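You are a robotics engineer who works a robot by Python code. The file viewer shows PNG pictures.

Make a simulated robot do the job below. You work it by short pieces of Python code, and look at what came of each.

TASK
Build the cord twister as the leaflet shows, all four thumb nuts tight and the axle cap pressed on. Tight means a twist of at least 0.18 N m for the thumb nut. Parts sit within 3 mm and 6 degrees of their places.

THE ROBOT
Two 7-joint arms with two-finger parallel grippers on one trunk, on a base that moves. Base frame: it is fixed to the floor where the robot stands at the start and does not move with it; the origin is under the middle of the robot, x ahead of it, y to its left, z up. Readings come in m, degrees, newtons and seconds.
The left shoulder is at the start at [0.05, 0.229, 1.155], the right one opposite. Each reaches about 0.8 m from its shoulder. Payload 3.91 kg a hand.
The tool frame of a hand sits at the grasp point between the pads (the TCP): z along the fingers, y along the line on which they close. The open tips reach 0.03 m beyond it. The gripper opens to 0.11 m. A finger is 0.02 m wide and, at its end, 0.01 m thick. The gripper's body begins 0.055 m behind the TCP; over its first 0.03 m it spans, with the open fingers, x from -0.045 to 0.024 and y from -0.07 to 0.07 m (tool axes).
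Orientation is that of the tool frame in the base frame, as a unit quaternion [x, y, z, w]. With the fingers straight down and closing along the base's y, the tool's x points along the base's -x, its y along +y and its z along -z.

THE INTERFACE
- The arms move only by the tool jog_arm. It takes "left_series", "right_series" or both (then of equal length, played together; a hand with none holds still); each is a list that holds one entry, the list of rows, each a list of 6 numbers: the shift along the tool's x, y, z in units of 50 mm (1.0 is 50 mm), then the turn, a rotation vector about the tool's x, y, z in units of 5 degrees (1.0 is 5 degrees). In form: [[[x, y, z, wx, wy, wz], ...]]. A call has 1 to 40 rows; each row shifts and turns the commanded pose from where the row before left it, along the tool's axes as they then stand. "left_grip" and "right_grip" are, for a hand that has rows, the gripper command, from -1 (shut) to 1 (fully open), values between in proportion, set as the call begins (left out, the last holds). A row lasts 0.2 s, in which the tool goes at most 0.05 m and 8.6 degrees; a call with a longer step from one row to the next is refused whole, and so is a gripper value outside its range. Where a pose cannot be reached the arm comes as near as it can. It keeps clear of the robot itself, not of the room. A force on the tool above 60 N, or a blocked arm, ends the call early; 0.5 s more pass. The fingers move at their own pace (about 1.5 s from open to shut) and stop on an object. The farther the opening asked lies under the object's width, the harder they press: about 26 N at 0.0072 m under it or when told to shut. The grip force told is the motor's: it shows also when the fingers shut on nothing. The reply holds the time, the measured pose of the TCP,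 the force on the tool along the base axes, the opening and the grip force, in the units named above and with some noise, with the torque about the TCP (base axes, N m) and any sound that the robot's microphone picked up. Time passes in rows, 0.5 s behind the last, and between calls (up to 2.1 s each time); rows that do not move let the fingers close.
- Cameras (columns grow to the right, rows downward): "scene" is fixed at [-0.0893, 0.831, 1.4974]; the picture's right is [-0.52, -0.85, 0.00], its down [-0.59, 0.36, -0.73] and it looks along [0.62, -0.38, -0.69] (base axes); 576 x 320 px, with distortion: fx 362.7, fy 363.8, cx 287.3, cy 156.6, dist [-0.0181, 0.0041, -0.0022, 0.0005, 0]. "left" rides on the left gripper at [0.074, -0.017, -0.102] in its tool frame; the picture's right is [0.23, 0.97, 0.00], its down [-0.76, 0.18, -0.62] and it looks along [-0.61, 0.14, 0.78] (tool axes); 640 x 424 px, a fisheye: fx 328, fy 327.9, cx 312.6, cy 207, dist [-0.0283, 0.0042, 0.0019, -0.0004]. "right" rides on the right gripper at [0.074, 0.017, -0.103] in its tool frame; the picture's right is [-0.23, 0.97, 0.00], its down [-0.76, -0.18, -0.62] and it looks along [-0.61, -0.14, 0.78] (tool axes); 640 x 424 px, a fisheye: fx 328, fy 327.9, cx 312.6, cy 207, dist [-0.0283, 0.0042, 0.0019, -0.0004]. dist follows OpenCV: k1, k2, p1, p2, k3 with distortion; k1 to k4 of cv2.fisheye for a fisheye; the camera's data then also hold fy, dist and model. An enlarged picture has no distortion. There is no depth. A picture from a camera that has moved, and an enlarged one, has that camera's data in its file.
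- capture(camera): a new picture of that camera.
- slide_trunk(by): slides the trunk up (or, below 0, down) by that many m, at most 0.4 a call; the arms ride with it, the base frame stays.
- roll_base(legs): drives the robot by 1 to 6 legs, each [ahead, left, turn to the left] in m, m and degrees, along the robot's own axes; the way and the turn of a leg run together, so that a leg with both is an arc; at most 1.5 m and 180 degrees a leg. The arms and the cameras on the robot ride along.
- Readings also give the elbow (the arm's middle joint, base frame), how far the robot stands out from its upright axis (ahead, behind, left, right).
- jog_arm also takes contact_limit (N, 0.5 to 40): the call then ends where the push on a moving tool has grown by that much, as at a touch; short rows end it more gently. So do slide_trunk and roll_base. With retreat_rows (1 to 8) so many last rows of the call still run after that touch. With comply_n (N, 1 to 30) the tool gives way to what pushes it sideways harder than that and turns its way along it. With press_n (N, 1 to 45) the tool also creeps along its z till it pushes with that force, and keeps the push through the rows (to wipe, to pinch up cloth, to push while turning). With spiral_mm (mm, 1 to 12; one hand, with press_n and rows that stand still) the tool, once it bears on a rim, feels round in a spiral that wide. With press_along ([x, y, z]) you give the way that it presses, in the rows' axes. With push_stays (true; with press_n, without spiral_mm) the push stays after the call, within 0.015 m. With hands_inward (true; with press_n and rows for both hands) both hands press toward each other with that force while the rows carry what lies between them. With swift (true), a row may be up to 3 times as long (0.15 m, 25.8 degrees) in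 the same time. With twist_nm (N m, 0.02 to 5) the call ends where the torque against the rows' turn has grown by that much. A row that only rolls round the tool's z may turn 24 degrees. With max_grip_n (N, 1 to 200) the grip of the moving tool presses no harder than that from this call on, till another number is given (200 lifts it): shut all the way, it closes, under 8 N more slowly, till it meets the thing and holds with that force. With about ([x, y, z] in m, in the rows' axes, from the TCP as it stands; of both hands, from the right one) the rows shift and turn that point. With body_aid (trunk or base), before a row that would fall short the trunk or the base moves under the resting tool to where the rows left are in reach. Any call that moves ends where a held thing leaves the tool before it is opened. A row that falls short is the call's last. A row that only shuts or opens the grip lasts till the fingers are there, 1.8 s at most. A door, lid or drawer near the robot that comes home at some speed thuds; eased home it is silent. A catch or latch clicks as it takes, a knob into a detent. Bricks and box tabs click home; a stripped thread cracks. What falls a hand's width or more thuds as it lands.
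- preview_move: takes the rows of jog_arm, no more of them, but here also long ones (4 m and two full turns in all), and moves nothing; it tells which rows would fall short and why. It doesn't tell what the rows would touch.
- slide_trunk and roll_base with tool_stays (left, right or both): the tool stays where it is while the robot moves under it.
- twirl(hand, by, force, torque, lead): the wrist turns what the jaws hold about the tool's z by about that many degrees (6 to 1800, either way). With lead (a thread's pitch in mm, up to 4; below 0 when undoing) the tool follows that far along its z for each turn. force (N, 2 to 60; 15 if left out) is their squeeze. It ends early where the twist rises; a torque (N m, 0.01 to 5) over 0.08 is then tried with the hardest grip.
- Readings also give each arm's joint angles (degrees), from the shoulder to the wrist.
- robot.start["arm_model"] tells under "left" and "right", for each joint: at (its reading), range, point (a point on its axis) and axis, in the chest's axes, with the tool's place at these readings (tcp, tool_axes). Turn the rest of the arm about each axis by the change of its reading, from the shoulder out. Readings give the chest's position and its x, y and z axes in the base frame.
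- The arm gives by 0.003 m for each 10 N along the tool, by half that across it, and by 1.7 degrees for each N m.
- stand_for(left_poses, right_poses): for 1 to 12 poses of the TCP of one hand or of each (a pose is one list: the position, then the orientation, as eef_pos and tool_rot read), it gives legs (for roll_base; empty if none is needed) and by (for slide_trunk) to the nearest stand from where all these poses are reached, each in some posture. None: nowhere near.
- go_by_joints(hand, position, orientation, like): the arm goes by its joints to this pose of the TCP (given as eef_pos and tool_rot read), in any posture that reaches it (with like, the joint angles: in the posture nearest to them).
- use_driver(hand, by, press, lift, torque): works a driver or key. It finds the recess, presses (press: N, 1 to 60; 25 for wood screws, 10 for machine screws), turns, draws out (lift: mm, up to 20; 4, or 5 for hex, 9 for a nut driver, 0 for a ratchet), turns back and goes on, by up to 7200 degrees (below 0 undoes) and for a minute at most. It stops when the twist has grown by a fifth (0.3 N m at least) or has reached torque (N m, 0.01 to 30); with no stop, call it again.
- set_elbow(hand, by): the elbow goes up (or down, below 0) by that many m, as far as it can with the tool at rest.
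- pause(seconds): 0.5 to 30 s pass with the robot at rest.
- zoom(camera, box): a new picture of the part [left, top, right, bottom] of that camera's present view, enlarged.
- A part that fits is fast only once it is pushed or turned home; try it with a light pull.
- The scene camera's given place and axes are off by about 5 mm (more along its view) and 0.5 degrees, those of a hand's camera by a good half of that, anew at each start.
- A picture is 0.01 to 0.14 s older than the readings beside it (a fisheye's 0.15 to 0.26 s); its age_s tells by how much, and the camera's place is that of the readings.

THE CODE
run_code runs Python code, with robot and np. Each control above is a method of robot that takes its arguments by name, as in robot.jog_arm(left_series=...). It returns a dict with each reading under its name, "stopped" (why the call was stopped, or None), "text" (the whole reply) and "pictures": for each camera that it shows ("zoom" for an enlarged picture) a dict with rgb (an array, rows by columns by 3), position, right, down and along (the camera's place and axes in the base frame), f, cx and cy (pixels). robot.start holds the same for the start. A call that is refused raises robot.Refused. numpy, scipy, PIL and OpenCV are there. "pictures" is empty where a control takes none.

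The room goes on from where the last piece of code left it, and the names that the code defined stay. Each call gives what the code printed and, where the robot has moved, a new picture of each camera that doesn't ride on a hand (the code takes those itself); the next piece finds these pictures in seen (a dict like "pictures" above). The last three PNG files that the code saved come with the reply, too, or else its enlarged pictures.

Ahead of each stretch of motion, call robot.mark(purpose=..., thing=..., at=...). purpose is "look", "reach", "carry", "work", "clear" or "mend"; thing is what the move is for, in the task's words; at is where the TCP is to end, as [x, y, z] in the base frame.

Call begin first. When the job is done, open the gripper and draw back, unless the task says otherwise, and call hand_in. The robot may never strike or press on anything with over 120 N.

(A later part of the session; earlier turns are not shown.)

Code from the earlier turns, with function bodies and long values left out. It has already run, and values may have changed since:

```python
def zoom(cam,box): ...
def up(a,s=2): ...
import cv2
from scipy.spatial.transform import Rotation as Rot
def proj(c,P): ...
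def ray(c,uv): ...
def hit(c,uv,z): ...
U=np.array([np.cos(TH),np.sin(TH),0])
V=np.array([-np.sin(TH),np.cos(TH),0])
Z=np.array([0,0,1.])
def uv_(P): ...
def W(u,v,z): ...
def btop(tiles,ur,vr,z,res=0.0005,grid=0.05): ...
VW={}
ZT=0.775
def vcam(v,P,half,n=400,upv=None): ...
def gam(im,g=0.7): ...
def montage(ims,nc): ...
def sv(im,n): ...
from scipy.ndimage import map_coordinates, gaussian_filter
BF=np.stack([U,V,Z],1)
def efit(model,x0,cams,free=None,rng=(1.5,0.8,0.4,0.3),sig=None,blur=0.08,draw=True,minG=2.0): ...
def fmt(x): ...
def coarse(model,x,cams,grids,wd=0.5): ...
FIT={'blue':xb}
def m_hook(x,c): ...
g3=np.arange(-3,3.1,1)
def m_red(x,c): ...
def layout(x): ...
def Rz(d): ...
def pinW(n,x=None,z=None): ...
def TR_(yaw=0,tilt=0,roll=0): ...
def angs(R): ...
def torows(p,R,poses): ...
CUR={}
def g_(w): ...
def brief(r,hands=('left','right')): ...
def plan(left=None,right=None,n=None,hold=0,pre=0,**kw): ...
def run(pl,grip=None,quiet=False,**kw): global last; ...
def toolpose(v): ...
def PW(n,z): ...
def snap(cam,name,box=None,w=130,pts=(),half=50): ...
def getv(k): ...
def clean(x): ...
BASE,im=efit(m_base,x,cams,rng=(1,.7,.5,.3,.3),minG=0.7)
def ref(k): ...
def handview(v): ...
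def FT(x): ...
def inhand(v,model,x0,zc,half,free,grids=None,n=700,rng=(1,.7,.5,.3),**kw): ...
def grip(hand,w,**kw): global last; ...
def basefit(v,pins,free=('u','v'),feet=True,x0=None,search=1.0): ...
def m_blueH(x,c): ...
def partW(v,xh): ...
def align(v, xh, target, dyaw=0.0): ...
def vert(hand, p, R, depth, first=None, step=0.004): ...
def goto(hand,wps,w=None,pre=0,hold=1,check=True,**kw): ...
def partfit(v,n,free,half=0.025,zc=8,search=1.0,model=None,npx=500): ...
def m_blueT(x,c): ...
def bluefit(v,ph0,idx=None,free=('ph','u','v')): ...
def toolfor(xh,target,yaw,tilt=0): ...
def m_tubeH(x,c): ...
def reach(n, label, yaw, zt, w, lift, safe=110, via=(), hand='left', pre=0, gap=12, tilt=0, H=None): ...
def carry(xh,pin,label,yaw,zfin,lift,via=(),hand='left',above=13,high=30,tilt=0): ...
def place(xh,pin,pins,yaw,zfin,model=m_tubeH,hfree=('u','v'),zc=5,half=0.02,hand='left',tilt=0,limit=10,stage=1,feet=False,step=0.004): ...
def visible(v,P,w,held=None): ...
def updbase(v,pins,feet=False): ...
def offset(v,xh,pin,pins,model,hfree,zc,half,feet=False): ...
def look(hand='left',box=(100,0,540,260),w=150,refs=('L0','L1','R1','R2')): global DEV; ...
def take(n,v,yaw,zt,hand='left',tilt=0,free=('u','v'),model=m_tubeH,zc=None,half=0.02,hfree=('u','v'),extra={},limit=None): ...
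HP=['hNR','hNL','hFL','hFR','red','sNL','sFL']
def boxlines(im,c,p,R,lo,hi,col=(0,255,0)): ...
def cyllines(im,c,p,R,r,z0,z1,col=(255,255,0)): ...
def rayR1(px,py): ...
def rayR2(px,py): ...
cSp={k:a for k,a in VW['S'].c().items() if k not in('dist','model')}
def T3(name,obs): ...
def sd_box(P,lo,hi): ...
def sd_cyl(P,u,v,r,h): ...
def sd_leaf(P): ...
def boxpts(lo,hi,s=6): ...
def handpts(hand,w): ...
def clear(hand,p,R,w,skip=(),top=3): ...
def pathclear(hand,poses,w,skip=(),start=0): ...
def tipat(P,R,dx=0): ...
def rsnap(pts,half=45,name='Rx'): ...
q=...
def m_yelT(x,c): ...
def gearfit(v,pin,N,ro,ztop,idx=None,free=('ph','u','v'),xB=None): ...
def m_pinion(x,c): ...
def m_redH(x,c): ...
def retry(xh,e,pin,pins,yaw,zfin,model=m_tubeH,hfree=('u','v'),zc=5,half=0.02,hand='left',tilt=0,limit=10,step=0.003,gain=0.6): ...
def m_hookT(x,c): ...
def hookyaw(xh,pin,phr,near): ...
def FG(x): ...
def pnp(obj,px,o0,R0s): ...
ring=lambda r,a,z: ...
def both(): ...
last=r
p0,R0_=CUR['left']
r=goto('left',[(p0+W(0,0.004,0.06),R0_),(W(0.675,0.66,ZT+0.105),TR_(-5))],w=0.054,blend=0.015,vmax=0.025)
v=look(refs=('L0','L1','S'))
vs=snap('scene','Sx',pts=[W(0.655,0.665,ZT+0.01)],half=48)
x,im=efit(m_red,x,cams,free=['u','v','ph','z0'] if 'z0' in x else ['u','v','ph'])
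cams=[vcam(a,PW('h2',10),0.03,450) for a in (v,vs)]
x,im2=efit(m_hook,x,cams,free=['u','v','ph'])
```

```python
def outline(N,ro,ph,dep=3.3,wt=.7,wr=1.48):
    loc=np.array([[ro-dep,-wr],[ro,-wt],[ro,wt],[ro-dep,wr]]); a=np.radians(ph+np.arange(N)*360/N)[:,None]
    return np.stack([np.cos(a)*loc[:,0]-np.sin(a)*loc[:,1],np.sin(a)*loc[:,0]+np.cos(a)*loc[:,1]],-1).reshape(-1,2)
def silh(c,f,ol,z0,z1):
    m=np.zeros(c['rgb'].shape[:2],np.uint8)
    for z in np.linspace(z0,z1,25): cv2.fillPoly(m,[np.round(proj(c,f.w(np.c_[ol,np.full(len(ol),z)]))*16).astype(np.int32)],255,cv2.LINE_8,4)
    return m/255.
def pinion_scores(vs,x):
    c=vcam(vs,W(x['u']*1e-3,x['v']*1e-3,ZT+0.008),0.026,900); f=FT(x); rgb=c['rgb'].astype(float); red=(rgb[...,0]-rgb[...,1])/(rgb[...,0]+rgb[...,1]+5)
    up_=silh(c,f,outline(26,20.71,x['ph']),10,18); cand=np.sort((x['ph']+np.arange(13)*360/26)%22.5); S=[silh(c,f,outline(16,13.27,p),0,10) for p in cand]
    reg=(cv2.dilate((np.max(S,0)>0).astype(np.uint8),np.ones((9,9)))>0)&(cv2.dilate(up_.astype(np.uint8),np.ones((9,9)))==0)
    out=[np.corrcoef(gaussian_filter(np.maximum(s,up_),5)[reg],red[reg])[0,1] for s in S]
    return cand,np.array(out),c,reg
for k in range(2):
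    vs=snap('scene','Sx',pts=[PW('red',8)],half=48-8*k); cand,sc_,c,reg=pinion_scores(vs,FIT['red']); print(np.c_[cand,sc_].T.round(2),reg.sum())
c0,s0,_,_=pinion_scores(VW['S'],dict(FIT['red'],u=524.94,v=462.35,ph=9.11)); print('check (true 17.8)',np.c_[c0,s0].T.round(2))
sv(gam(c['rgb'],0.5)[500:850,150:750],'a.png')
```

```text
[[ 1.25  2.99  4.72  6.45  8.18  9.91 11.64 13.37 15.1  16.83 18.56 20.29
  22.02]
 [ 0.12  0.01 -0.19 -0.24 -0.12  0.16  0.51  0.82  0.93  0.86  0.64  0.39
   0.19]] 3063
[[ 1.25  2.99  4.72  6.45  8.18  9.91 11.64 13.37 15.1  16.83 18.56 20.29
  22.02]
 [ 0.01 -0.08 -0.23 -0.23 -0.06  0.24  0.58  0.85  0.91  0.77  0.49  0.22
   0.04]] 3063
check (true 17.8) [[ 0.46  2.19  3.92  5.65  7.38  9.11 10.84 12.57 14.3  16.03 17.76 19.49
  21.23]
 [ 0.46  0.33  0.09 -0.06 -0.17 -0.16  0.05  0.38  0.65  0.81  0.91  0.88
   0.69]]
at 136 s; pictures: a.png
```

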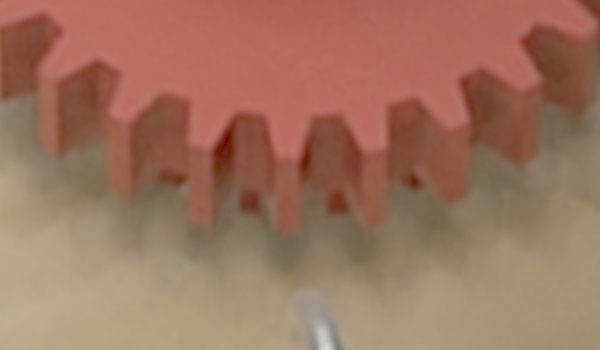

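```python
def goto(hand,wps,w=None,pre=0,hold=1,check=True,**kw):
    if w is not None and w>0 and last[hand+'_gripper_force']>3:
        assert w>last[hand+'_gripper_width']+0.009 and pre>=2,'opening would not release the held part'
    pl=plan(**{hand:wps},pre=pre,hold=hold,**kw)
    if check:
        t=robot.preview_move(**{hand+'_series':[torows(*CUR[hand],pl[hand])]})['text']
        if 'every row' not in t: print(t); raise RuntimeError('not in reach')
    r=run(pl,grip=None if w is None else {hand:w})
    if r['stopped'] or np.linalg.norm(r[hand+'_contact_force'])>5.5 or (w and (r[hand+'_gripper_force']>3 or abs(r[hand+'_gripper_width']-w)>0.002)): raise RuntimeError('unexpected force or width')
    return r
robot.mark(purpose='mend',thing='red gear',at=PW('red',45).tolist())
CUR['left']=toolpose(v); R=TR_(-5.7)
r=goto('left',[(PW('red',62),R)],vmax=0.025)
LREF=('L0','L1','S')
_look=look
def look(hand='left',box=(100,0,540,260),w=150,refs=None):
    if refs is None: refs=LREF if uv_(CUR[hand][0])[1]>0.55 else ('L0','L1','R1','R2')
    return _look(hand,box,w,refs)
v=look(); HELD=(21,18,46)
v,xh,im=take('red',v,-5.7,12.8,free=('u','v','ph'),model=m_redH,zc=18,half=0.028,hfree=('u','v','ph'),extra={'_ph0':13.8}); sv(im,'b.png')
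```

```text
left err mm [0.2 0.7 2.2]
left uvz [677.8 659.1 851.9] ang [-5.9  -0.45 -0.06] F [0.3 0.3 0. ] M [ 0.    0.   -0.04] w 0.0538 0.0 q [63.6, 73.0, -75.6, 58.7, 89.4, -76.4, -20.4] elb [0.4  0.57 1.11]
t 136.9 chest z 1.1545 stopped: None ["left joints allow a turn about the tool's z of: [150.0, -190.0]"]
loc 537 corr [-1.27  1.52 -0.42  0.05  0.03  0.06] tool [678.2  659.4  851.16] [-5.85 -0.37  0.02]
dev [0.6 1.  1.5]
red {'u': np.float64(0.07), 'v': np.float64(-0.01), 'ph': np.float64(-0.01)} 0.039
F [0.7, -0.5, 0.2] None
left uvz [677.6 657.9 831.9] ang [-5.79  0.03 -0.23] F [-0.3 -0.2  0.8] M [0.01 0.02 0.01] w 0.0364 25.9 q [61.5, 71.3, -75.7, 56.2, 90.1, -74.5, -21.4] elb [0.4  0.56 1.1 ]
t 138.7 chest z 1.1545 stopped: None ["left joints allow a turn about the tool's z of: [150.0, -190.0]"]
loc 413 corr [-0.37  1.61 -0.57  0.09 -0.03  0.09] tool [678.12 659.22 831.31] [-5.79  0.12 -0.28]
dev [ 0.1  0.2 -2.1]
expected in hand [ -0.32  -0.63 -43.61]
{'u': -0.13, 'v': 0.25, 'rh': 3.2, 'H': 23.93, 'r': 6.54, 'ro': 20.71, 't': 17.92, 'ph': 13.64, 'z0': -43.61, 'ta': 0.0, 'tb': 0.0, '_ph0': 13.8, '_hand': 1.0, '_rms': 0.05}
at 139 s; pictures: scene, b.png
```

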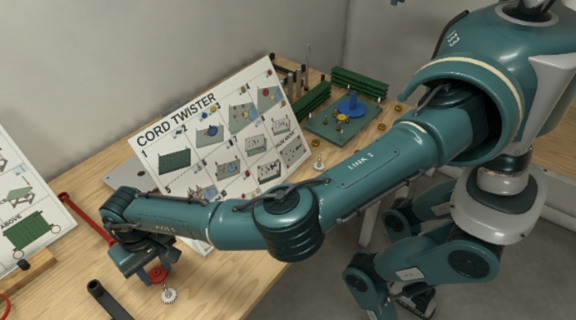

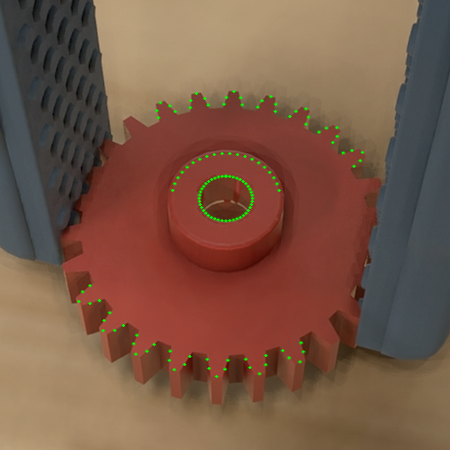

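```python
r=carry(xh,'red','red gear',-0.9,18,0.085,via=[(W(0.59,0.62,ZT+0.13),TR_(-5)),(W(0.60,0.12,ZT+0.13),TR_(-2))],above=14)
v=look(); xB,xh,e,im=offset(v,xh,'red',HP,m_redH,('u','v','ph'),18,0.028)
xyel,im2=gearfit(v,'yel',20,16.28,26.0,idx=[4,5,6,7,8,11,12,13,14,15,16,17],xB=xB)
xbl,im3=bluefit(v,3,list(range(24,50)))
sv(np.hstack([cv2.resize(v.base['rgb'],(680,450)),im2]),'a.png')
```

```text
left err mm [ 0.4  0.1 -0.4]
left uvz [644.4  -4.8 885. ] ang [-0.91 -0.13  0.09] F [-0.9  0.2  0.3] M [ 0.01 -0.    0.01] w 0.0364 26.4 q [72.2, 7.0, -83.9, 91.3, 72.2, -94.1, 82.4] elb [0.59 0.29 1.06]
t 144.0 chest z 1.1536 stopped: None ["left joints allow a turn about the tool's z of: [250.0, -100.0]"]
loc 193 corr [ 0.24 -0.35  0.27  0.04 -0.04  0.08] tool [645.68  -5.32 885.11] [-1.08 -0.08  0.09]
dev [ 1.7 -0.5 -0.3]
['hNR', 'hNL', 'sNL'] base {'u': np.float64(-0.12), 'v': np.float64(-0.02)} 0.038
in hand {'u': -0.1, 'v': 0.24, 'ph': 13.58} bottom-pin [ 1.88 -0.37 13.71]
yel ph 3.18 off -0.36 -0.15 0.037
blue {'u': 637.83, 'v': -91.98, 'z0': 18.06, 'ro': 46.3, 't': 8.0, 'ph': 3.25, '_rms': 0.02} off -0.41 -0.37
at 144 s; pictures: scene, a.png
```

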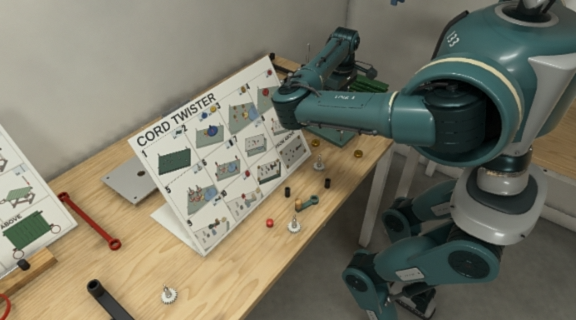

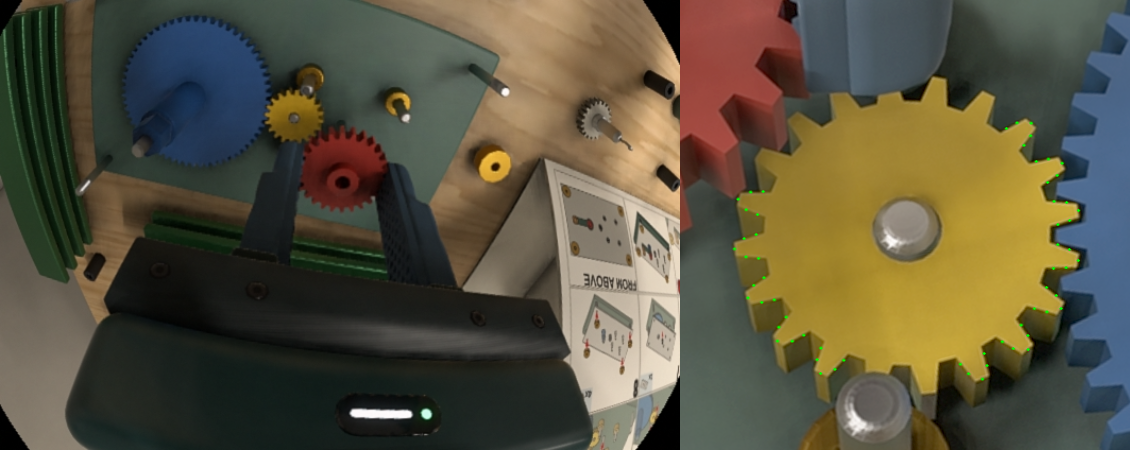

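```python
def resid(e):
    # part of the error that is left to the arm's own overshoot
    return np.array([np.sign(a)*min(0.9,0.55*abs(a)) for a in e[:2]]+[0])*1e-3
def place(xh,pin,pins,yaw,zfin,model=m_tubeH,hfree=('u','v'),zc=5,half=0.02,hand='left',tilt=0,limit=10,first=None,feet=False,step=0.004,yawf=None):
    if first is None:
        v=look(hand); xB,xh,e,im=offset(v,xh,pin,pins,model,hfree,zc,half,feet)
    else: xB,e=first
    if yawf: yaw=yawf(xh)
    p,R=toolfor(xh,pinW(pin,xB)+BF@resid(e)+0.003*Z,yaw,tilt)
    r=run(plan(**{hand:[(p,R)]},vmax=0.012,hold=1),quiet=True)
    for k in range(3):
        v=look(hand); xB,xh,e,im=offset(v,xh,pin,pins,model,hfree,zc,half,feet)
        if np.hypot(e[0],e[1])<1.8: break
        r=run(plan(**{hand:[toolfor(xh,pinW(pin,xB)+BF@resid(e)+0.002*Z,yaw,tilt)]},n=2,hold=1),quiet=True)
    h0=max(0.5,min(1.2,e[2]))*1e-3
    p,R=toolfor(xh,pinW(pin,xB)+BF@resid(e)+h0*Z,yaw,tilt); depth=(pinW(pin,xB)[2]+h0)-pinW(pin,xB,z=zfin)[2]
    r=run(vert(hand,p,R,depth,step=step),contact_limit=limit)
    v=look(hand); xB,xh,e,im2=offset(v,xh,pin,pins,model,hfree,zc,half,feet)
    print('bottom above bench',round(e[2]+layout(xB)[pin][2],2))
    sv(np.hstack([cv2.resize(v.base['rgb'][0:280,140:500],(308,240)),im2]),'a.png'); return v,xh,e
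v,xh,e=place(xh,'red',HP,-0.7,17.3,model=m_redH,hfree=('u','v','ph'),zc=18,half=0.028,first=(xB,e),step=0.003)
```

```text
loc 188 corr [-1.55  0.13  1.34  0.15  0.13  0.04] tool [644.33  -5.87 874.94] [-0.52  0.04  0.13]
dev [-0.4 -0.8  0.5]
['hNR', 'hNL', 'sNL'] base {'u': np.float64(-0.06), 'v': np.float64(-0.19)} 0.038
in hand {'u': -0.1, 'v': 0.24, 'ph': 13.57} bottom-pin [ 0.38 -0.73  3.54]
left err mm [-0.7  1.   0.5]
left uvz [643.4  -4.4 849.1] ang [-0.44 -0.13  0.09] F [0.3 0.2 3.6] M [0.02 0.01 0.01] w 0.0362 26.2 q [69.8, 6.8, -87.2, 89.2, 69.9, -90.1, 82.2] elb [0.58 0.29 1.04]
t 147.0 chest z 1.1531 stopped: None ["left joints allow a turn about the tool's z of: [250.0, -110.0]"]
loc 109 corr [ 1.26  0.07  0.2   0.02  0.03 -0.  ] tool [644.1   -5.07 849.66] [-0.55 -0.03  0.08]
dev [-0.   0.4  1. ]
['hNR', 'hNL', 'sNL'] base {'u': np.float64(-0.07), 'v': np.float64(0.15)} 0.042
in hand {'u': -0.1, 'v': 0.25, 'ph': 13.6} bottom-pin [  0.21  -0.3  -21.74]
bottom above bench 18.35
at 147 s; pictures: scene, a.png
```

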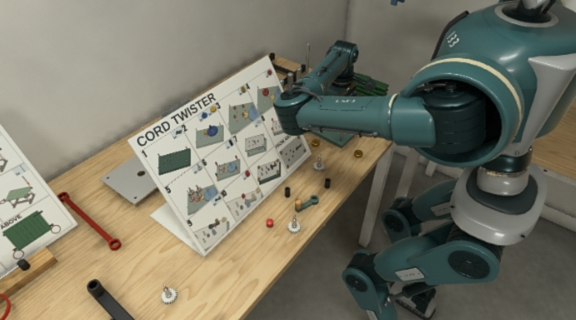

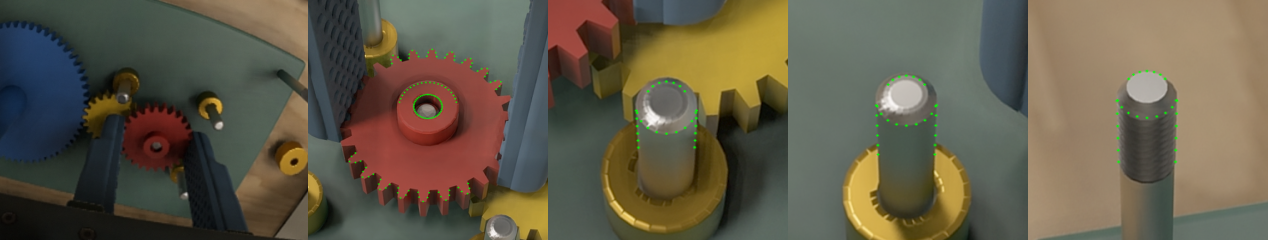

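```python
HELD=(17,20,50)
r=reach('h3','hook gear',-10,16.5,0.05,0.06,safe=120,pre=2,H=36,gap=-4)
v=look(); im0=cv2.resize(v.base['rgb'],(680,450)); sv(im0,'b.png')
```

```text
left err mm [-0.5 -0.9 -3.5]
left uvz [587.9 176.9 848.2] ang [-9.94  0.01 -0.11] F [-1.1  0.2  0.1] M [0.03 0.03 0.02] w 0.0503 0.1 q [64.6, 42.7, -85.9, 121.9, 67.4, -88.5, 69.6] elb [0.51 0.47 1.05]
t 150.5 chest z 1.1547 stopped: None ["left joints allow a turn about the tool's z of: [250.0, -120.0]"]
loc 397 corr [-1.17  0.39  1.32  0.02 -0.03  0.06] tool [588.79 177.49 848.64] [-9.98  0.05 -0.04]
dev [ 0.4 -0.2 -3.1]
at 150 s; pictures: scene, b.png
```

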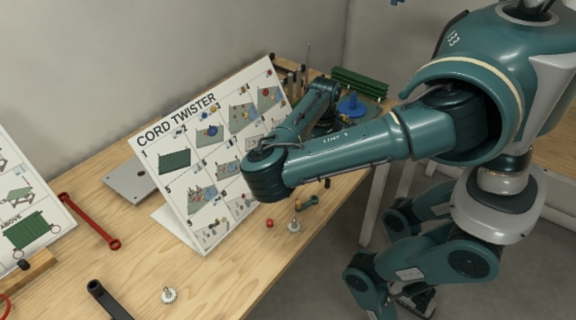

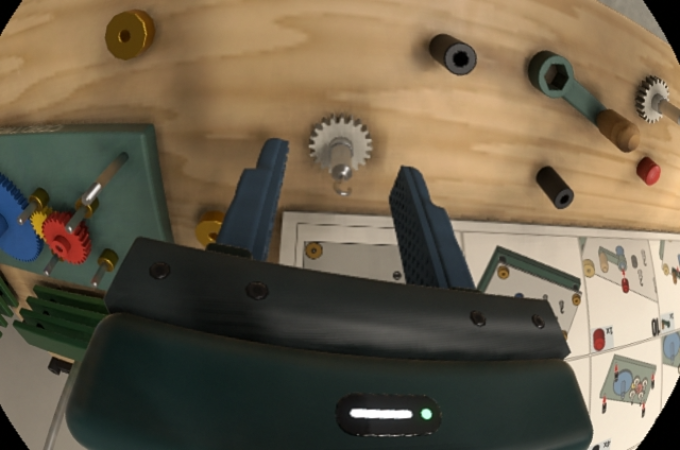

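```python
v,xh,im=take('h3',v,-10,17,free=('u','v','ph'),model=m_hookT,zc=8,half=0.024,hfree=('u','v','ph'),extra={'_cmin':0.1}); sv(im,'b.png')
```

```text
h3 {'u': np.float64(0.07), 'v': np.float64(-0.13), 'ph': np.float64(-0.02)} 0.056
F [-0.2, -0.1, 0.0] None
left uvz [588.9 178.7 835.2] ang [-9.83  0.02 -0.23] F [ 0.4 -1.1  0.1] M [ 0.04 -0.01 -0.01] w 0.0088 26.2 q [63.4, 42.4, -86.7, 120.9, 65.8, -87.3, 69.2] elb [0.51 0.47 1.05]
t 152.3 chest z 1.1547 stopped: None ["left joints allow a turn about the tool's z of: [250.0, -120.0]"]
loc 397 corr [-0.37 -0.29 -0.8  -0.02  0.02  0.03] tool [589.24 177.5  835.29] [-9.93 -0.02 -0.12]
dev [ 0.6  0.1 -0.2]
expected in hand [ -0.84   0.04 -47.58]
{'u': -0.81, 'v': 0.29, 'r': 4.72, 't': 7.94, 'ro': 16.33, 'ph': 11.03, 'z0': -47.58, 'ta': 0.0, 'tb': 0.0, '_cmin': 0.1, '_hand': 1.0, '_rms': 0.03}
at 152 s; pictures: scene, b.png
```

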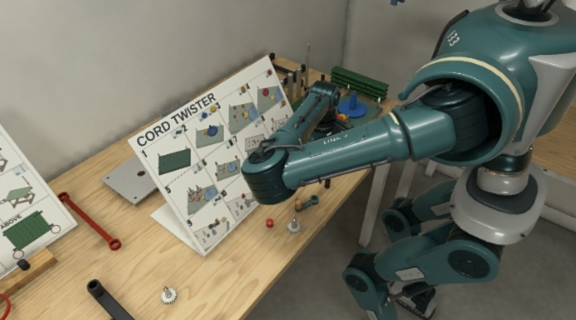

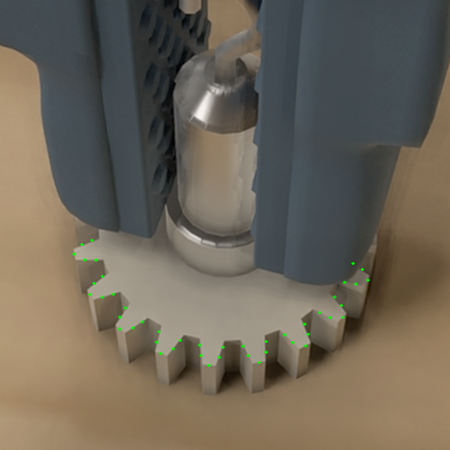

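```python
PHR=13.6-0.55
def visidx(v,pin,N,ro,ztop,ph):
    w=v.read[v.cam+'_gripper_width']; a=np.radians(ph+np.arange(N)*360/N); P=pinW(pin,z=ztop)+(np.cos(a)[:,None]*U+np.sin(a)[:,None]*V)*(ro-1.5)*1e-3
    return [i for i in range(N) if visible(v,P[i],w,HELD)]
def redphase(v,xB):
    global PHR
    b=uv_(pinW('red',xB))*1e3; c=vcam(v,pinW('red',z=36),0.027,450); c['idx']=visidx(v,'red',26,20.7,36,PHR)
    x=dict(u=b[0],v=b[1],z0=18.06,ro=20.71,t=18,ph=PHR,N=26); x=coarse(m_yelT,x,[c],dict(ph=np.arange(-5,5.1,1)),0.3)
    x,im=efit(m_yelT,x,[c],free=('ph','u','v'),rng=(.6,.4,.3),sig=dict(u=.3,v=.3)); print('red ph',round(x['ph'],2),'was',round(PHR,2),'n',len(c['idx']),'off',round(x['u']-b[0],2),round(x['v']-b[1],2),round(x['_rms'],3))
    PHR=x['ph']; return im[0]
def hookstage(xh,pin,near,lift=0.085,via=()):
    r=carry(xh,pin,'hook gear',hookyaw(xh,pin,PHR,near),28,lift,via=via,above=13)
    v=look(); xB,xh,e,im=offset(v,xh,pin,HP,m_hookT,('u','v','ph'),8,0.024); im2=redphase(v,xB)
    yaw=hookyaw(xh,pin,PHR,angs(CUR['left'][1])[0]); print('yaw',yaw)
    sv(cv2.resize(np.hstack([cv2.resize(v.base['rgb'],(680,450)),im2]),None,fx=.8,fy=.8),'b.png'); return v,xh,xB,e,yaw
v,xh,xB,e,yaw=hookstage(xh,'hFR',-10)
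```

```text
left err mm [-0.8 -0.6  0.2]
left uvz [666.6 -31.5 896.6] ang [-5.09 -0.11 -0.02] F [ 0.1 -0.2 -0.7] M [0.   0.01 0.02] w 0.0088 26.4 q [74.7, 1.3, -83.6, 82.0, 73.8, -93.6, 74.8] elb [0.59 0.26 1.08]
t 154.9 chest z 1.1541 stopped: None ["left joints allow a turn about the tool's z of: [240.0, -100.0]"]
loc 154 corr [-0.81 -0.15  2.1   0.11  0.03 -0.  ] tool [667.01 -31.66 898.14] [-5.14 -0.15  0.09]
dev [-0.5 -0.7  1.7]
['hNR', 'hNL', 'hFL', 'red', 'sNL', 'sFL'] base {'u': np.float64(-0.08), 'v': np.float64(-0.0)} 0.04
in hand {'u': -0.82, 'v': 0.27, 'ph': 11.0} bottom-pin [-0.27 -0.67 14.74]
red ph 13.11 was 13.05 n 26 off -0.03 -0.31 0.016
yaw -5.083843067347046
at 155 s; pictures: scene, b.png
```

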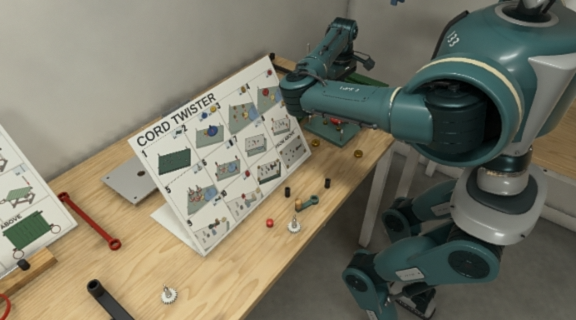

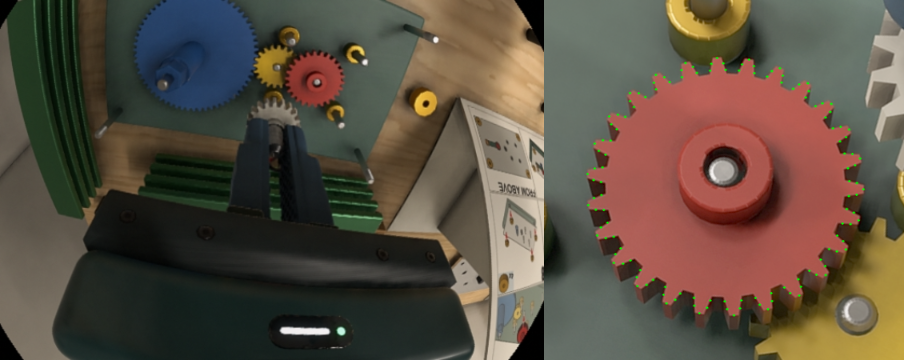

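```python
HK=dict(model=m_hookT,hfree=('u','v','ph'),zc=8,half=0.024)
v,xh,e=place(xh,'hFR',HP,yaw,27.5,first=(xB,e),step=0.003,limit=8,**HK)
```

```text
loc 133 corr [ 0.01 -0.35 -0.97 -0.02 -0.05  0.03] tool [666.7  -30.81 884.89] [-5.12 -0.12  0.02]
dev [-0.6  0.5 -1.5]
['hNR', 'hNL', 'hFL', 'red', 'sNL', 'sFL'] base {'u': np.float64(0.0), 'v': np.float64(0.01)} 0.04
in hand {'u': -0.82, 'v': 0.26, 'ph': 11.0} bottom-pin [-0.69  0.1   1.49]
left err mm [-0.6  1.   1.7]
left uvz [666.5 -29.9 864.5] ang [-4.98 -0.08 -0.24] F [2.3 1.3 0.7] M [ 0.06 -0.1  -0.01] w 0.0088 25.7 q [72.3, 1.4, -86.5, 80.3, 72.0, -89.8, 74.0] elb [0.59 0.26 1.06]
t 158.2 chest z 1.1535 stopped: None ["left joints allow a turn about the tool's z of: [240.0, -100.0]"]
loc 105 corr [ 0.74 -0.28 -0.51  0.09 -0.14  0.05] tool [666.98 -30.79 864.85] [-5.13 -0.14 -0.13]
dev [-0.1  0.1  2.1]
['hNR', 'hNL', 'hFL', 'red', 'sFL'] base {'u': np.float64(-0.13), 'v': np.float64(0.21)} 0.048
in hand {'u': -0.81, 'v': 0.27, 'ph': 11.07} bottom-pin [ -0.26  -0.19 -18.56]
bottom above bench 29.56
at 158 s; pictures: scene, a.png
```

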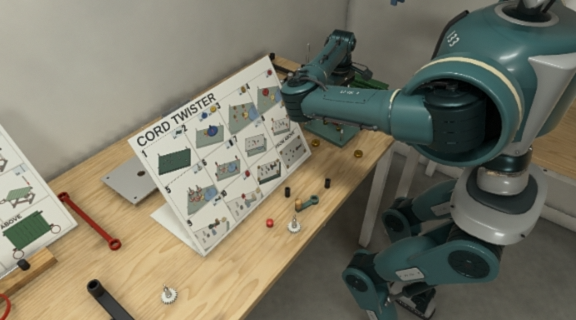

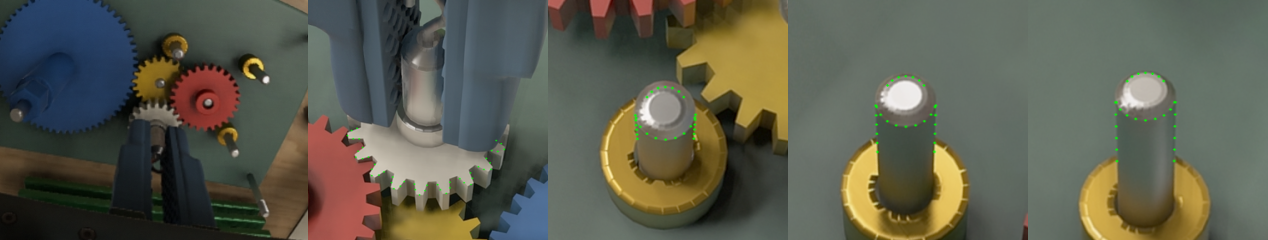

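```python
r=reach('h1','hook gear',-10,17,0.026,0.06,safe=125,pre=2,H=36,gap=-4)
v=look()
v,xh,im=take('h1',v,-10,17.5,free=('u','v','ph'),model=m_hookT,zc=8,half=0.024,hfree=('u','v','ph'),extra={'_cmin':0.1})
assert 0.007<last['left_gripper_width']<0.0105
v,xh,xB,e,yaw=hookstage(xh,'hNR',-10,lift=0.09)
```

```text
left err mm [-2.1  0.5  0.5]
left uvz [521.7 383.7 852.2] ang [-9.71  0.14 -0.22] F [-0.9  0.6  0.5] M [-0.03  0.03  0.03] w 0.0256 0.1 q [58.1, 88.6, -84.0, 134.0, 71.1, -72.3, 39.3] elb [0.32 0.59 1.14]
t 162.5 chest z 1.1528 stopped: None ["left joints allow a turn about the tool's z of: [210.0, -130.0]"]
loc 320 corr [-0.82  0.37 -0.91  0.09  0.06  0.08] tool [522.83 383.35 851.93] [-9.69  0.33 -0.13]
dev [-1.   0.1  0.2]
h1 {'u': np.float64(0.15), 'v': np.float64(-0.08), 'ph': np.float64(-0.01)} 0.04
F [0.6, 0.3, -0.4] None
left uvz [522.7 384.9 836.8] ang [-10.18  -0.13   0.1 ] F [0.3 1.3 0.5] M [ 0.04  0.02 -0.02] w 0.0086 25.9 q [56.2, 87.3, -85.2, 132.8, 68.1, -70.3, 39.7] elb [0.33 0.59 1.13]
t 164.2 chest z 1.1528 stopped: None ["left joints allow a turn about the tool's z of: [210.0, -130.0]"]
loc 205 corr [-0.43  0.85 -0.01  0.05 -0.05  0.12] tool [523.34 383.69 836.14] [-10.24   0.01   0.19]
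dev [-0.   0.5 -1.2]
expected in hand [  0.71  -0.61 -48.44]
{'u': 0.81, 'v': 0.33, 'r': 4.75, 't': 7.9, 'ro': 16.3, 'ph': 12.52, 'z0': -48.44, 'ta': 0.0, 'tb': 0.0, '_cmin': 0.1, '_hand': 1.0, '_rms': 0.03}
left err mm [-0.8 -0.1  2.8]
left uvz [616.2 -27.7 900.1] ang [-15.35  -0.34  -0.13] F [-0.4  0.7  0. ] M [-0.01  0.04  0.01] w 0.0086 25.5 q [74.1, 3.6, -85.1, 93.9, 74.1, -94.5, 74.4] elb [0.6  0.27 1.07]
t 167.6 chest z 1.1528 stopped: None ["left joints allow a turn about the tool's z of: [240.0, -110.0]"]
loc 362 corr [-0.38 -0.69  1.21  0.01  0.01  0.05] tool [615.74 -27.91 900.94] [-15.32  -0.3   -0.17]
dev [-1.3 -0.4  3.7]
['hNL', 'sNL', 'sFL'] base {'u': np.float64(-0.01), 'v': np.float64(0.08)} 0.041
in hand {'u': 0.82, 'v': 0.32, 'ph': 12.58} bottom-pin [-1.08 -0.68 16.69]
red ph 12.97 was 13.11 n 9 off -0.01 -0.34 0.019
yaw -15.480080570078002
at 168 s; pictures: scene, b.png
```

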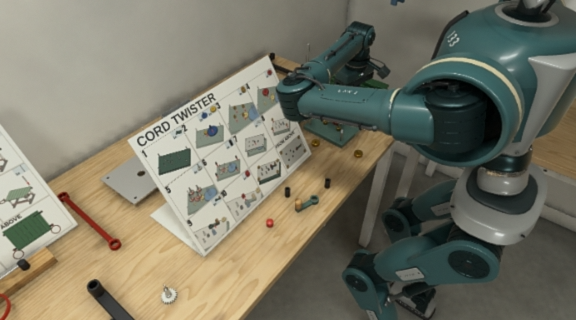

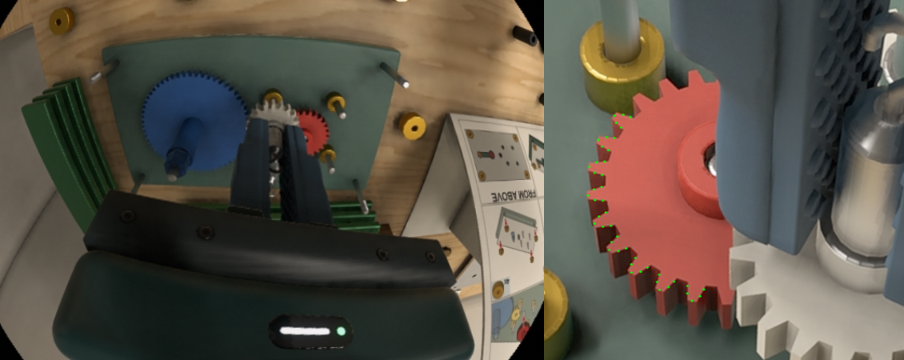

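```python
v,xh,e=place(xh,'hNR',HP,yaw,27.0,first=(xB,e),step=0.003,limit=8,**HK)
```

```text
loc 337 corr [-1.17 -0.7   1.3   0.05 -0.03 -0.  ] tool [616.47 -27.52 885.98] [-15.87   0.14   0.14]
dev [ 0.   0.3 -1.3]
['hNL', 'sNL'] base {'u': np.float64(-0.02), 'v': np.float64(0.03)} 0.042
in hand {'u': 0.84, 'v': 0.31, 'ph': 12.6} bottom-pin [-0.61  0.09  1.72]
left err mm [0.2 0.4 2.2]
left uvz [616.9 -27.1 865.3] ang [-15.35   0.22   0.24] F [0.4 3.4 5. ] M [ 0.06  0.05 -0.01] w 0.0086 25.8 q [70.9, 3.1, -87.8, 91.2, 71.0, -91.8, 72.9] elb [0.59 0.27 1.05]
t 170.7 chest z 1.1529 stopped: None ["left joints allow a turn about the tool's z of: [240.0, -110.0]"]
loc 256 corr [ 0.74  0.69 -0.27 -0.03 -0.    0.05] tool [617.09 -27.91 864.06] [-15.32   0.09   0.18]
dev [ 0.4 -0.5  0.9]
['hNL', 'sNL'] base {'u': np.float64(-0.07), 'v': np.float64(-0.01)} 0.044
in hand {'u': 0.84, 'v': 0.3, 'ph': 12.6} bottom-pin [  0.11  -0.24 -20.19]
bottom above bench 27.92
at 171 s; pictures: scene, a.png
```

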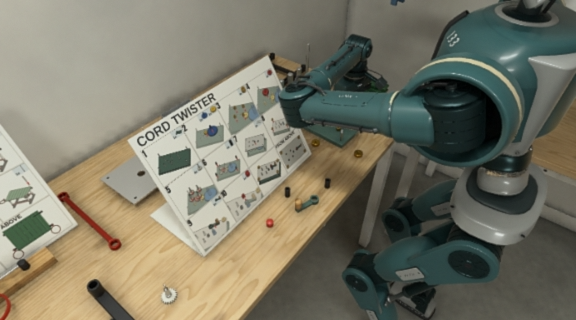

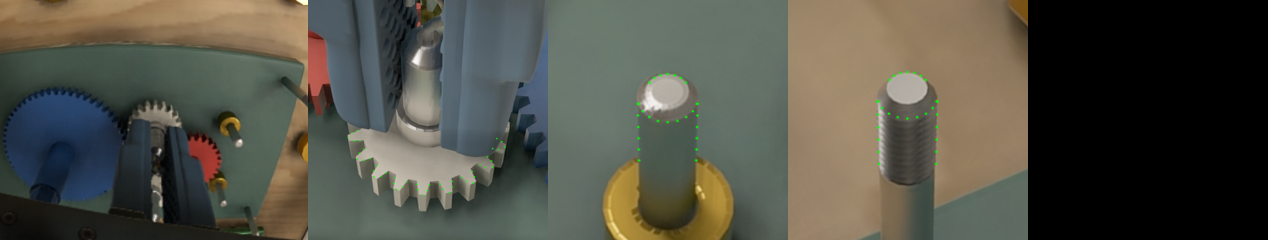

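```python
r=reach('h2','hook gear',-8,17,0.026,0.06,safe=122,pre=2,H=36,gap=-4)
v=look()
v,xh,im=take('h2',v,-8,17.5,free=('u','v','ph'),model=m_hookT,zc=8,half=0.024,hfree=('u','v','ph'),extra={'_cmin':0.1})
assert 0.007<last['left_gripper_width']<0.0105
v,xh,xB,e,yaw=hookstage(xh,'hNL',-8,lift=0.09)
```

```text
left err mm [-0.9 -0.9 -4.5]
left uvz [626.1 672.7 847.2] ang [-8.22 -0.2  -0.25] F [ 0.1 -0.1  0.2] M [ 0.    0.   -0.03] w 0.0256 0.1 q [59.7, 81.9, -77.5, 67.1, 93.4, -72.3, -23.3] elb [0.36 0.58 1.13]
t 176.9 chest z 1.1564 stopped: None ["left joints allow a turn about the tool's z of: [150.0, -190.0]"]
loc 510 corr [ 0.9   0.87 -0.35  0.01 -0.    0.1 ] tool [627.33 673.91 846.77] [-8.23 -0.08 -0.28]
dev [ 1.3  1.3 -0.4]
h2 {'u': np.float64(0.07), 'v': np.float64(-0.01), 'ph': np.float64(-0.12)} 0.043
F [-0.1, -1.9, 0.2] None
left uvz [627.2 673.5 837.8] ang [-7.75  0.33  0.16] F [-0.4  0.5  0.3] M [-0.01 -0.01 -0.01] w 0.0087 25.9 q [58.8, 81.0, -77.8, 66.2, 93.2, -71.2, -22.9] elb [0.36 0.58 1.12]
t 178.4 chest z 1.1564 stopped: None ["left joints allow a turn about the tool's z of: [150.0, -190.0]"]
loc 517 corr [ 0.49  0.64 -1.05  0.05  0.   -0.09] tool [627.1  674.49 837.22] [-7.7   0.36  0.1 ]
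dev [-0.7  0.2  0.3]
expected in hand [  0.36  -1.04 -49.51]
{'u': 0.36, 'v': 0.32, 'r': 4.65, 't': 7.99, 'ro': 16.33, 'ph': 5.92, 'z0': -49.51, 'ta': 0.0, 'tb': 0.0, '_cmin': 0.1, '_hand': 1.0, '_rms': 0.04}
left err mm [-2.4 -0.  -0.1]
left uvz [618.3  21.  898.2] ang [ 0.01 -0.09 -0.13] F [ 0.4 -0.7 -0.3] M [ 0.02 -0.03  0.  ] w 0.0087 25.4 q [73.0, 12.1, -83.6, 101.3, 74.0, -95.6, 88.2] elb [0.59 0.32 1.07]
t 183.1 chest z 1.1515 stopped: None ["left joints allow a turn about the tool's z of: [260.0, -90.0]"]
loc 280 corr [-0.29  0.15 -1.36  0.04  0.06 -0.02] tool [619.6  19.6 898.2] [ 0.02 -0.08 -0.13]
dev [-1.1 -1.4 -0.1]
['hNR', 'hFR', 'red', 'sNL'] base {'u': np.float64(-0.01), 'v': np.float64(-0.14)} 0.047
in hand {'u': 0.37, 'v': 0.32, 'ph': 6.0} bottom-pin [-1.03 -1.41 12.87]
red ph 13.07 was 12.97 n 15 off -0.02 -0.31 0.024
yaw -0.03595540229239759
at 183 s; pictures: scene, b.png
```

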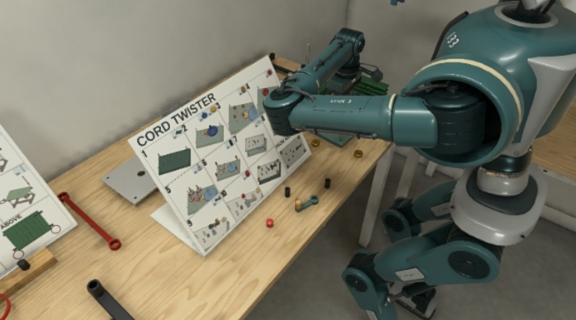

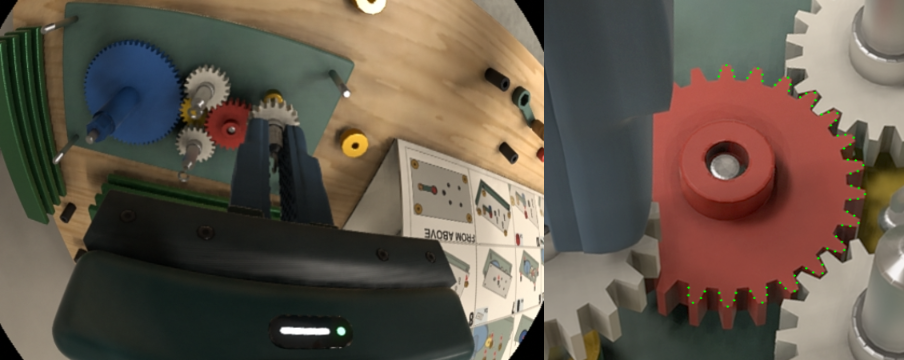

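```python
HP=['hFL','sNL','sFL','sNR','sFR']
v,xh,e=place(xh,'hNL',HP,yaw,27.0,first=(dict(xB,v=BASE['v']),e),step=0.003,limit=8,**HK)
```

```text
loc 256 corr [-0.03 -1.44 -0.49  0.    0.03  0.05] tool [620.59  19.88 889.73] [-0.04 -0.06 -0.18]
dev [ 0.5 -0.4  1.4]
['sNL'] base {'u': np.float64(-0.26), 'v': np.float64(-0.24)} 0.023
in hand {'u': 0.37, 'v': 0.34, 'ph': 6.05} bottom-pin [ 0.2  -1.07  4.4 ]
left err mm [-0.4  1.   1.2]
left uvz [620.2  21.2 865.4] ang [-0.1   0.22  0.04] F [-1.2 -0.2  3.2] M [-0.04  0.11  0.  ] w 0.0087 25.8 q [70.0, 12.2, -86.0, 99.2, 70.9, -92.8, 86.6] elb [0.59 0.32 1.05]
t 186.1 chest z 1.1516 stopped: None ["left joints allow a turn about the tool's z of: [260.0, -100.0]"]
loc 209 corr [-0.75  0.24  0.24  0.04  0.05  0.1 ] tool [620.76  20.63 865.43] [0.05 0.21 0.21]
dev [0.2 0.4 1.2]
['sNL'] base {'u': np.float64(-0.18), 'v': np.float64(-0.31)} 0.03
in hand {'u': 0.37, 'v': 0.3, 'ph': 6.03} bottom-pin [  0.05   0.06 -19.9 ]
bottom above bench 28.22
at 186 s; pictures: scene, a.png
```

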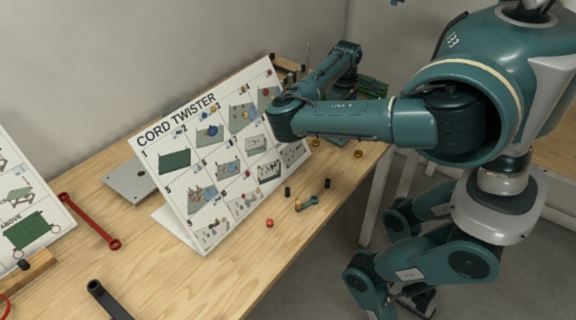

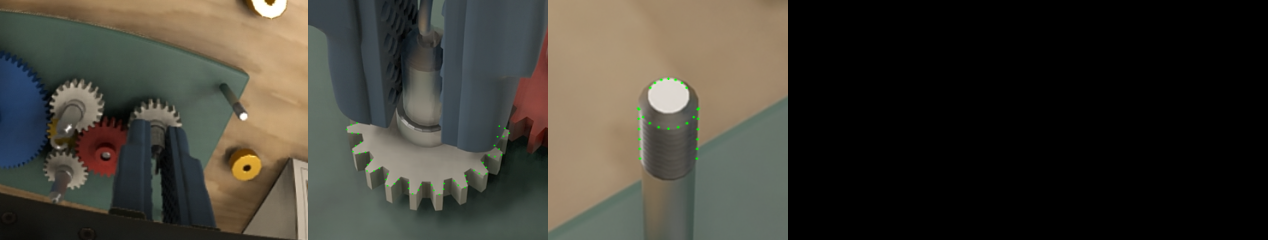

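```python
vr=rsnap([W(0.9,0.26,ZT),W(0.97,0.42,ZT+0.01),W(1.05,0.4,ZT+0.02)],half=35)
a=gam(vcam(vr,W(0.95,0.33,ZT+0.01),0.16,700)['rgb'],0.6)
b=gam(vcam(VW['L4'],W(0.95,0.33,ZT+0.01),0.16,700)['rgb'],0.6)
hk=hit(cSp,(852/6,90+228/6),ZT+0.05); print(uv_(hk))
c=gam(vcam(VW['S'],hk,0.03,350)['rgb']); d=gam(vcam(VW['R0'],W(0.90,0.25,ZT+0.01),0.04,350)['rgb'],0.6)
sv(np.hstack([a,b,np.vstack([c,d])]),'a.png')
```

```text
[1.0664 0.3927 0.8377]
at 186 s; pictures: a.png
```

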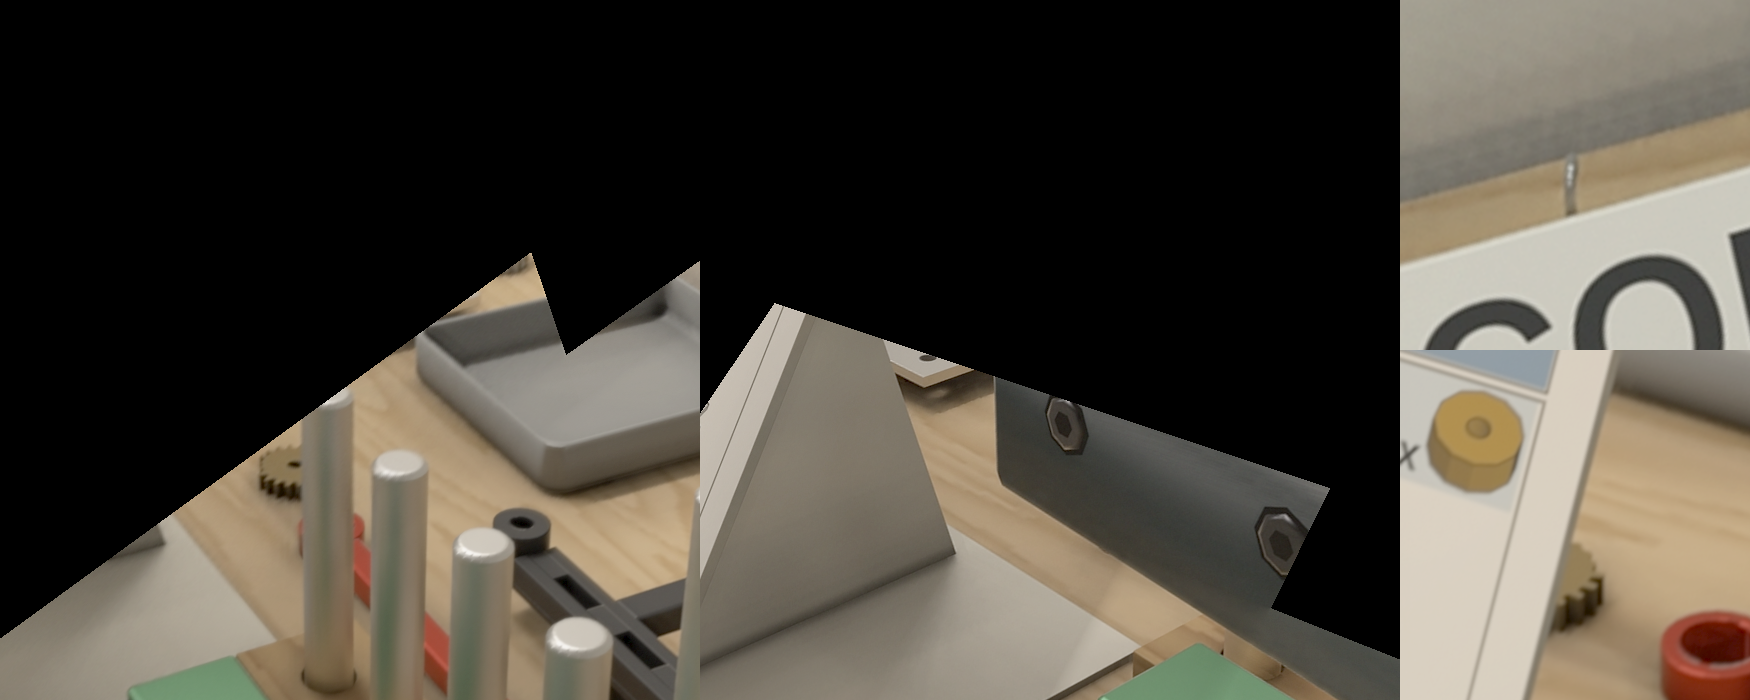

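```python
def quat(R): return Rot.from_matrix(R).as_quat().tolist()
for tilt in (0,-20,-35):
    R=TR_(0,tilt); P=W(1.066,0.393,ZT+0.018)-R[:,2]*0.032
    t=robot.stand_for(left_poses=[P.tolist()+quat(R)]); print(tilt,t['text'].replace('\n',' '))
p=zoom('scene',[330,120,576,320]); sv(up(p['rgb']).__array__(),'a.png'); PZ=dict(p,position=VW['S'].p,right=VW['S'].R[:,0],down=VW['S'].R[:,1],along=VW['S'].R[:,2])
q=zoom('left',[0,0,640,100]); q2=zoom('right',[0,0,640,100]); sv(np.hstack([q['rgb'],q2['rgb']]),'b.png')
print(last['chest position'],last['robot x, y, heading'])
```

```text
0 legs: None by: None
-20 legs: [[0.0, 0.225, 0.0], [0.0, 0.0, -60.0]] by: -0.1
-35 legs: [[0.0, 0.15, 0.0], [0.0, 0.0, -60.0]] by: -0.1
Traceback (most recent call last):
  File "code97", line 6, in <module>
    p=zoom('scene',[330,120,576,320]); sv(up(p['rgb']).__array__(),'a.png'); PZ=dict(p,position=VW['S'].p,right=VW['S'].R[:,0],down=VW['S'].R[:,1],along=VW['S'].R[:,2])
                                          ^^^^^^^^^^^^^^^^^^^^^^
AttributeError: 'Image' object has no attribute '__array__'
at 186 s; pictures: scene, 1152_zoom.png
```

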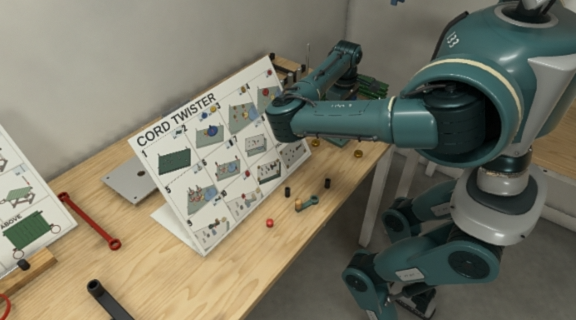

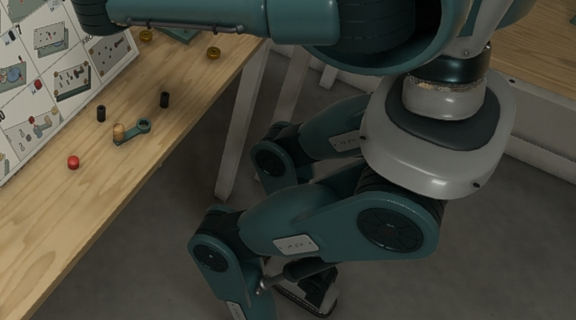

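```python
PZ=dict(p,position=VW['S'].p,right=VW['S'].R[:,0],down=VW['S'].R[:,1],along=VW['S'].R[:,2])
C=np.array(last['chest axes']).T; cp=np.array(last['chest position'])*[1,1,0]
def onY(uv,y):
    d=ray(PZ,uv); o=C.T@(PZ['position']-cp); d=C.T@d; return (o+d*(y-o[1])/d[1]).round(3)
for n,uv,ys in [('waist',(445,102),(0,)),('pelvis front',(361,130),(0,0.05,0.1)),('pelvis side low',(420,197),(0.1,0.13)),('hip disc',(390,228),(0.14,0.17,0.2)),('thigh top mid',(280,195),(0.08,0.11)),('knee front',(188,242),(0.13,0.16)),('R knee front',(251,155),(-0.1,-0.07))]:
    print(n,[onY(uv,y).tolist() for y in ys])
def cz(q,vw): return dict(q,position=vw.p,right=vw.R[:,0],down=vw.R[:,1],along=vw.R[:,2])
q=zoom('left',[0,0,640,100]); q2=zoom('right',[0,0,640,100]); sv(np.hstack([gam(q['rgb']),gam(q2['rgb'])]),'b.png'); QL=cz(q,v); QR=cz(q2,VW['R2'])
```

```text
waist [[-0.074, 0.0, 0.881]]
pelvis front [[0.01, -0.0, 0.756], [0.008, 0.05, 0.805], [0.006, 0.1, 0.855]]
pelvis side low [[-0.102, 0.1, 0.783], [-0.098, 0.13, 0.816]]
hip disc [[-0.087, 0.14, 0.737], [-0.084, 0.17, 0.774], [-0.081, 0.2, 0.811]]
thigh top mid [[0.082, 0.08, 0.595], [0.077, 0.11, 0.635]]
knee front [[0.218, 0.13, 0.348], [0.207, 0.16, 0.404]]
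R knee front [[0.199, -0.1, 0.434], [0.192, -0.07, 0.471]]
at 186 s; pictures: b.png
```

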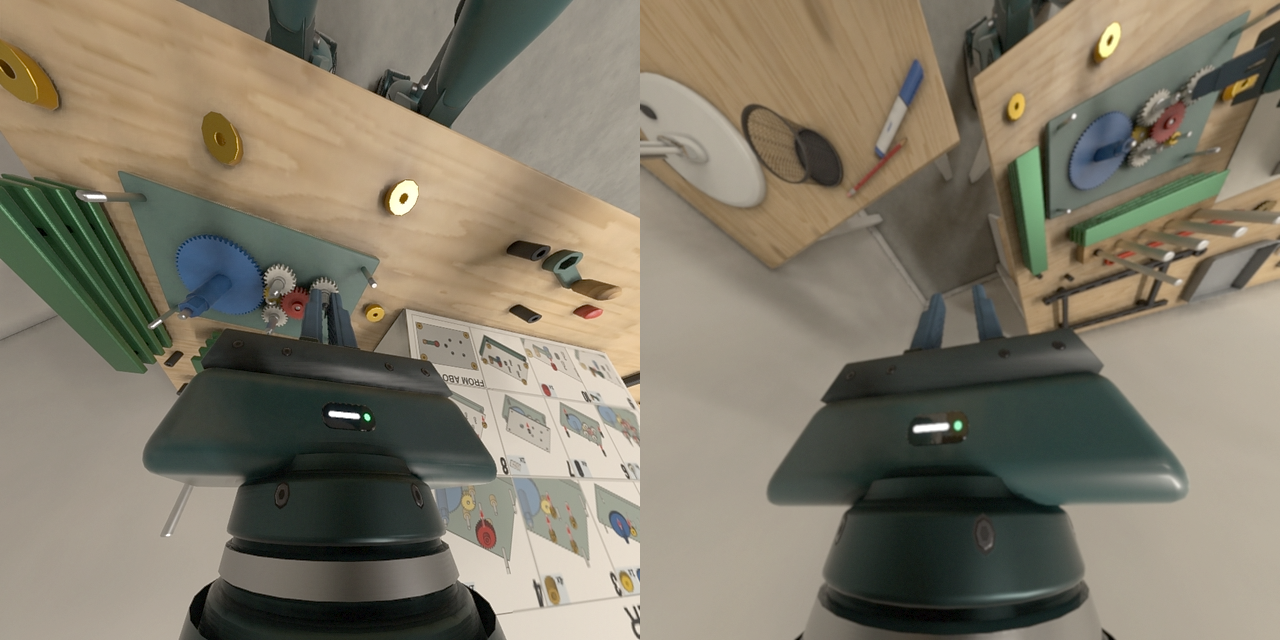

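```python
for uu in (0.88,0.93,0.98,1.03):
    t=robot.stand_for(left_poses=[W(uu,0.30,1.0).tolist()+quat(TR_(0))],right_poses=[W(uu,-0.16,1.0).tolist()+quat(TR_(-20))]); print(uu,t['text'].replace('\n',' '))
for uu in (0.88,0.93,0.98,1.03):
    t=robot.stand_for(left_poses=[W(uu,0.50,1.0).tolist()+quat(TR_(0))],right_poses=[W(uu,0.04,1.0).tolist()+quat(TR_(-20))]); print(uu,t['text'].replace('\n',' '))
sv(np.zeros((8,8,3),np.uint8),'n.png')
```

```text
0.88 legs: [[0.075, 0.075, 0.0]] by: 0.0
0.93 legs: [[0.075, 0.075, 0.0]] by: 0.0
0.98 legs: None by: None
1.03 legs: None by: None
0.88 legs: [[0.075, 0.225, 0.0]] by: 0.0
0.93 legs: [[0.075, 0.225, 0.0]] by: 0.0
0.98 legs: None by: None
1.03 legs: None by: None
at 186 s; pictures: scene, n.png
```

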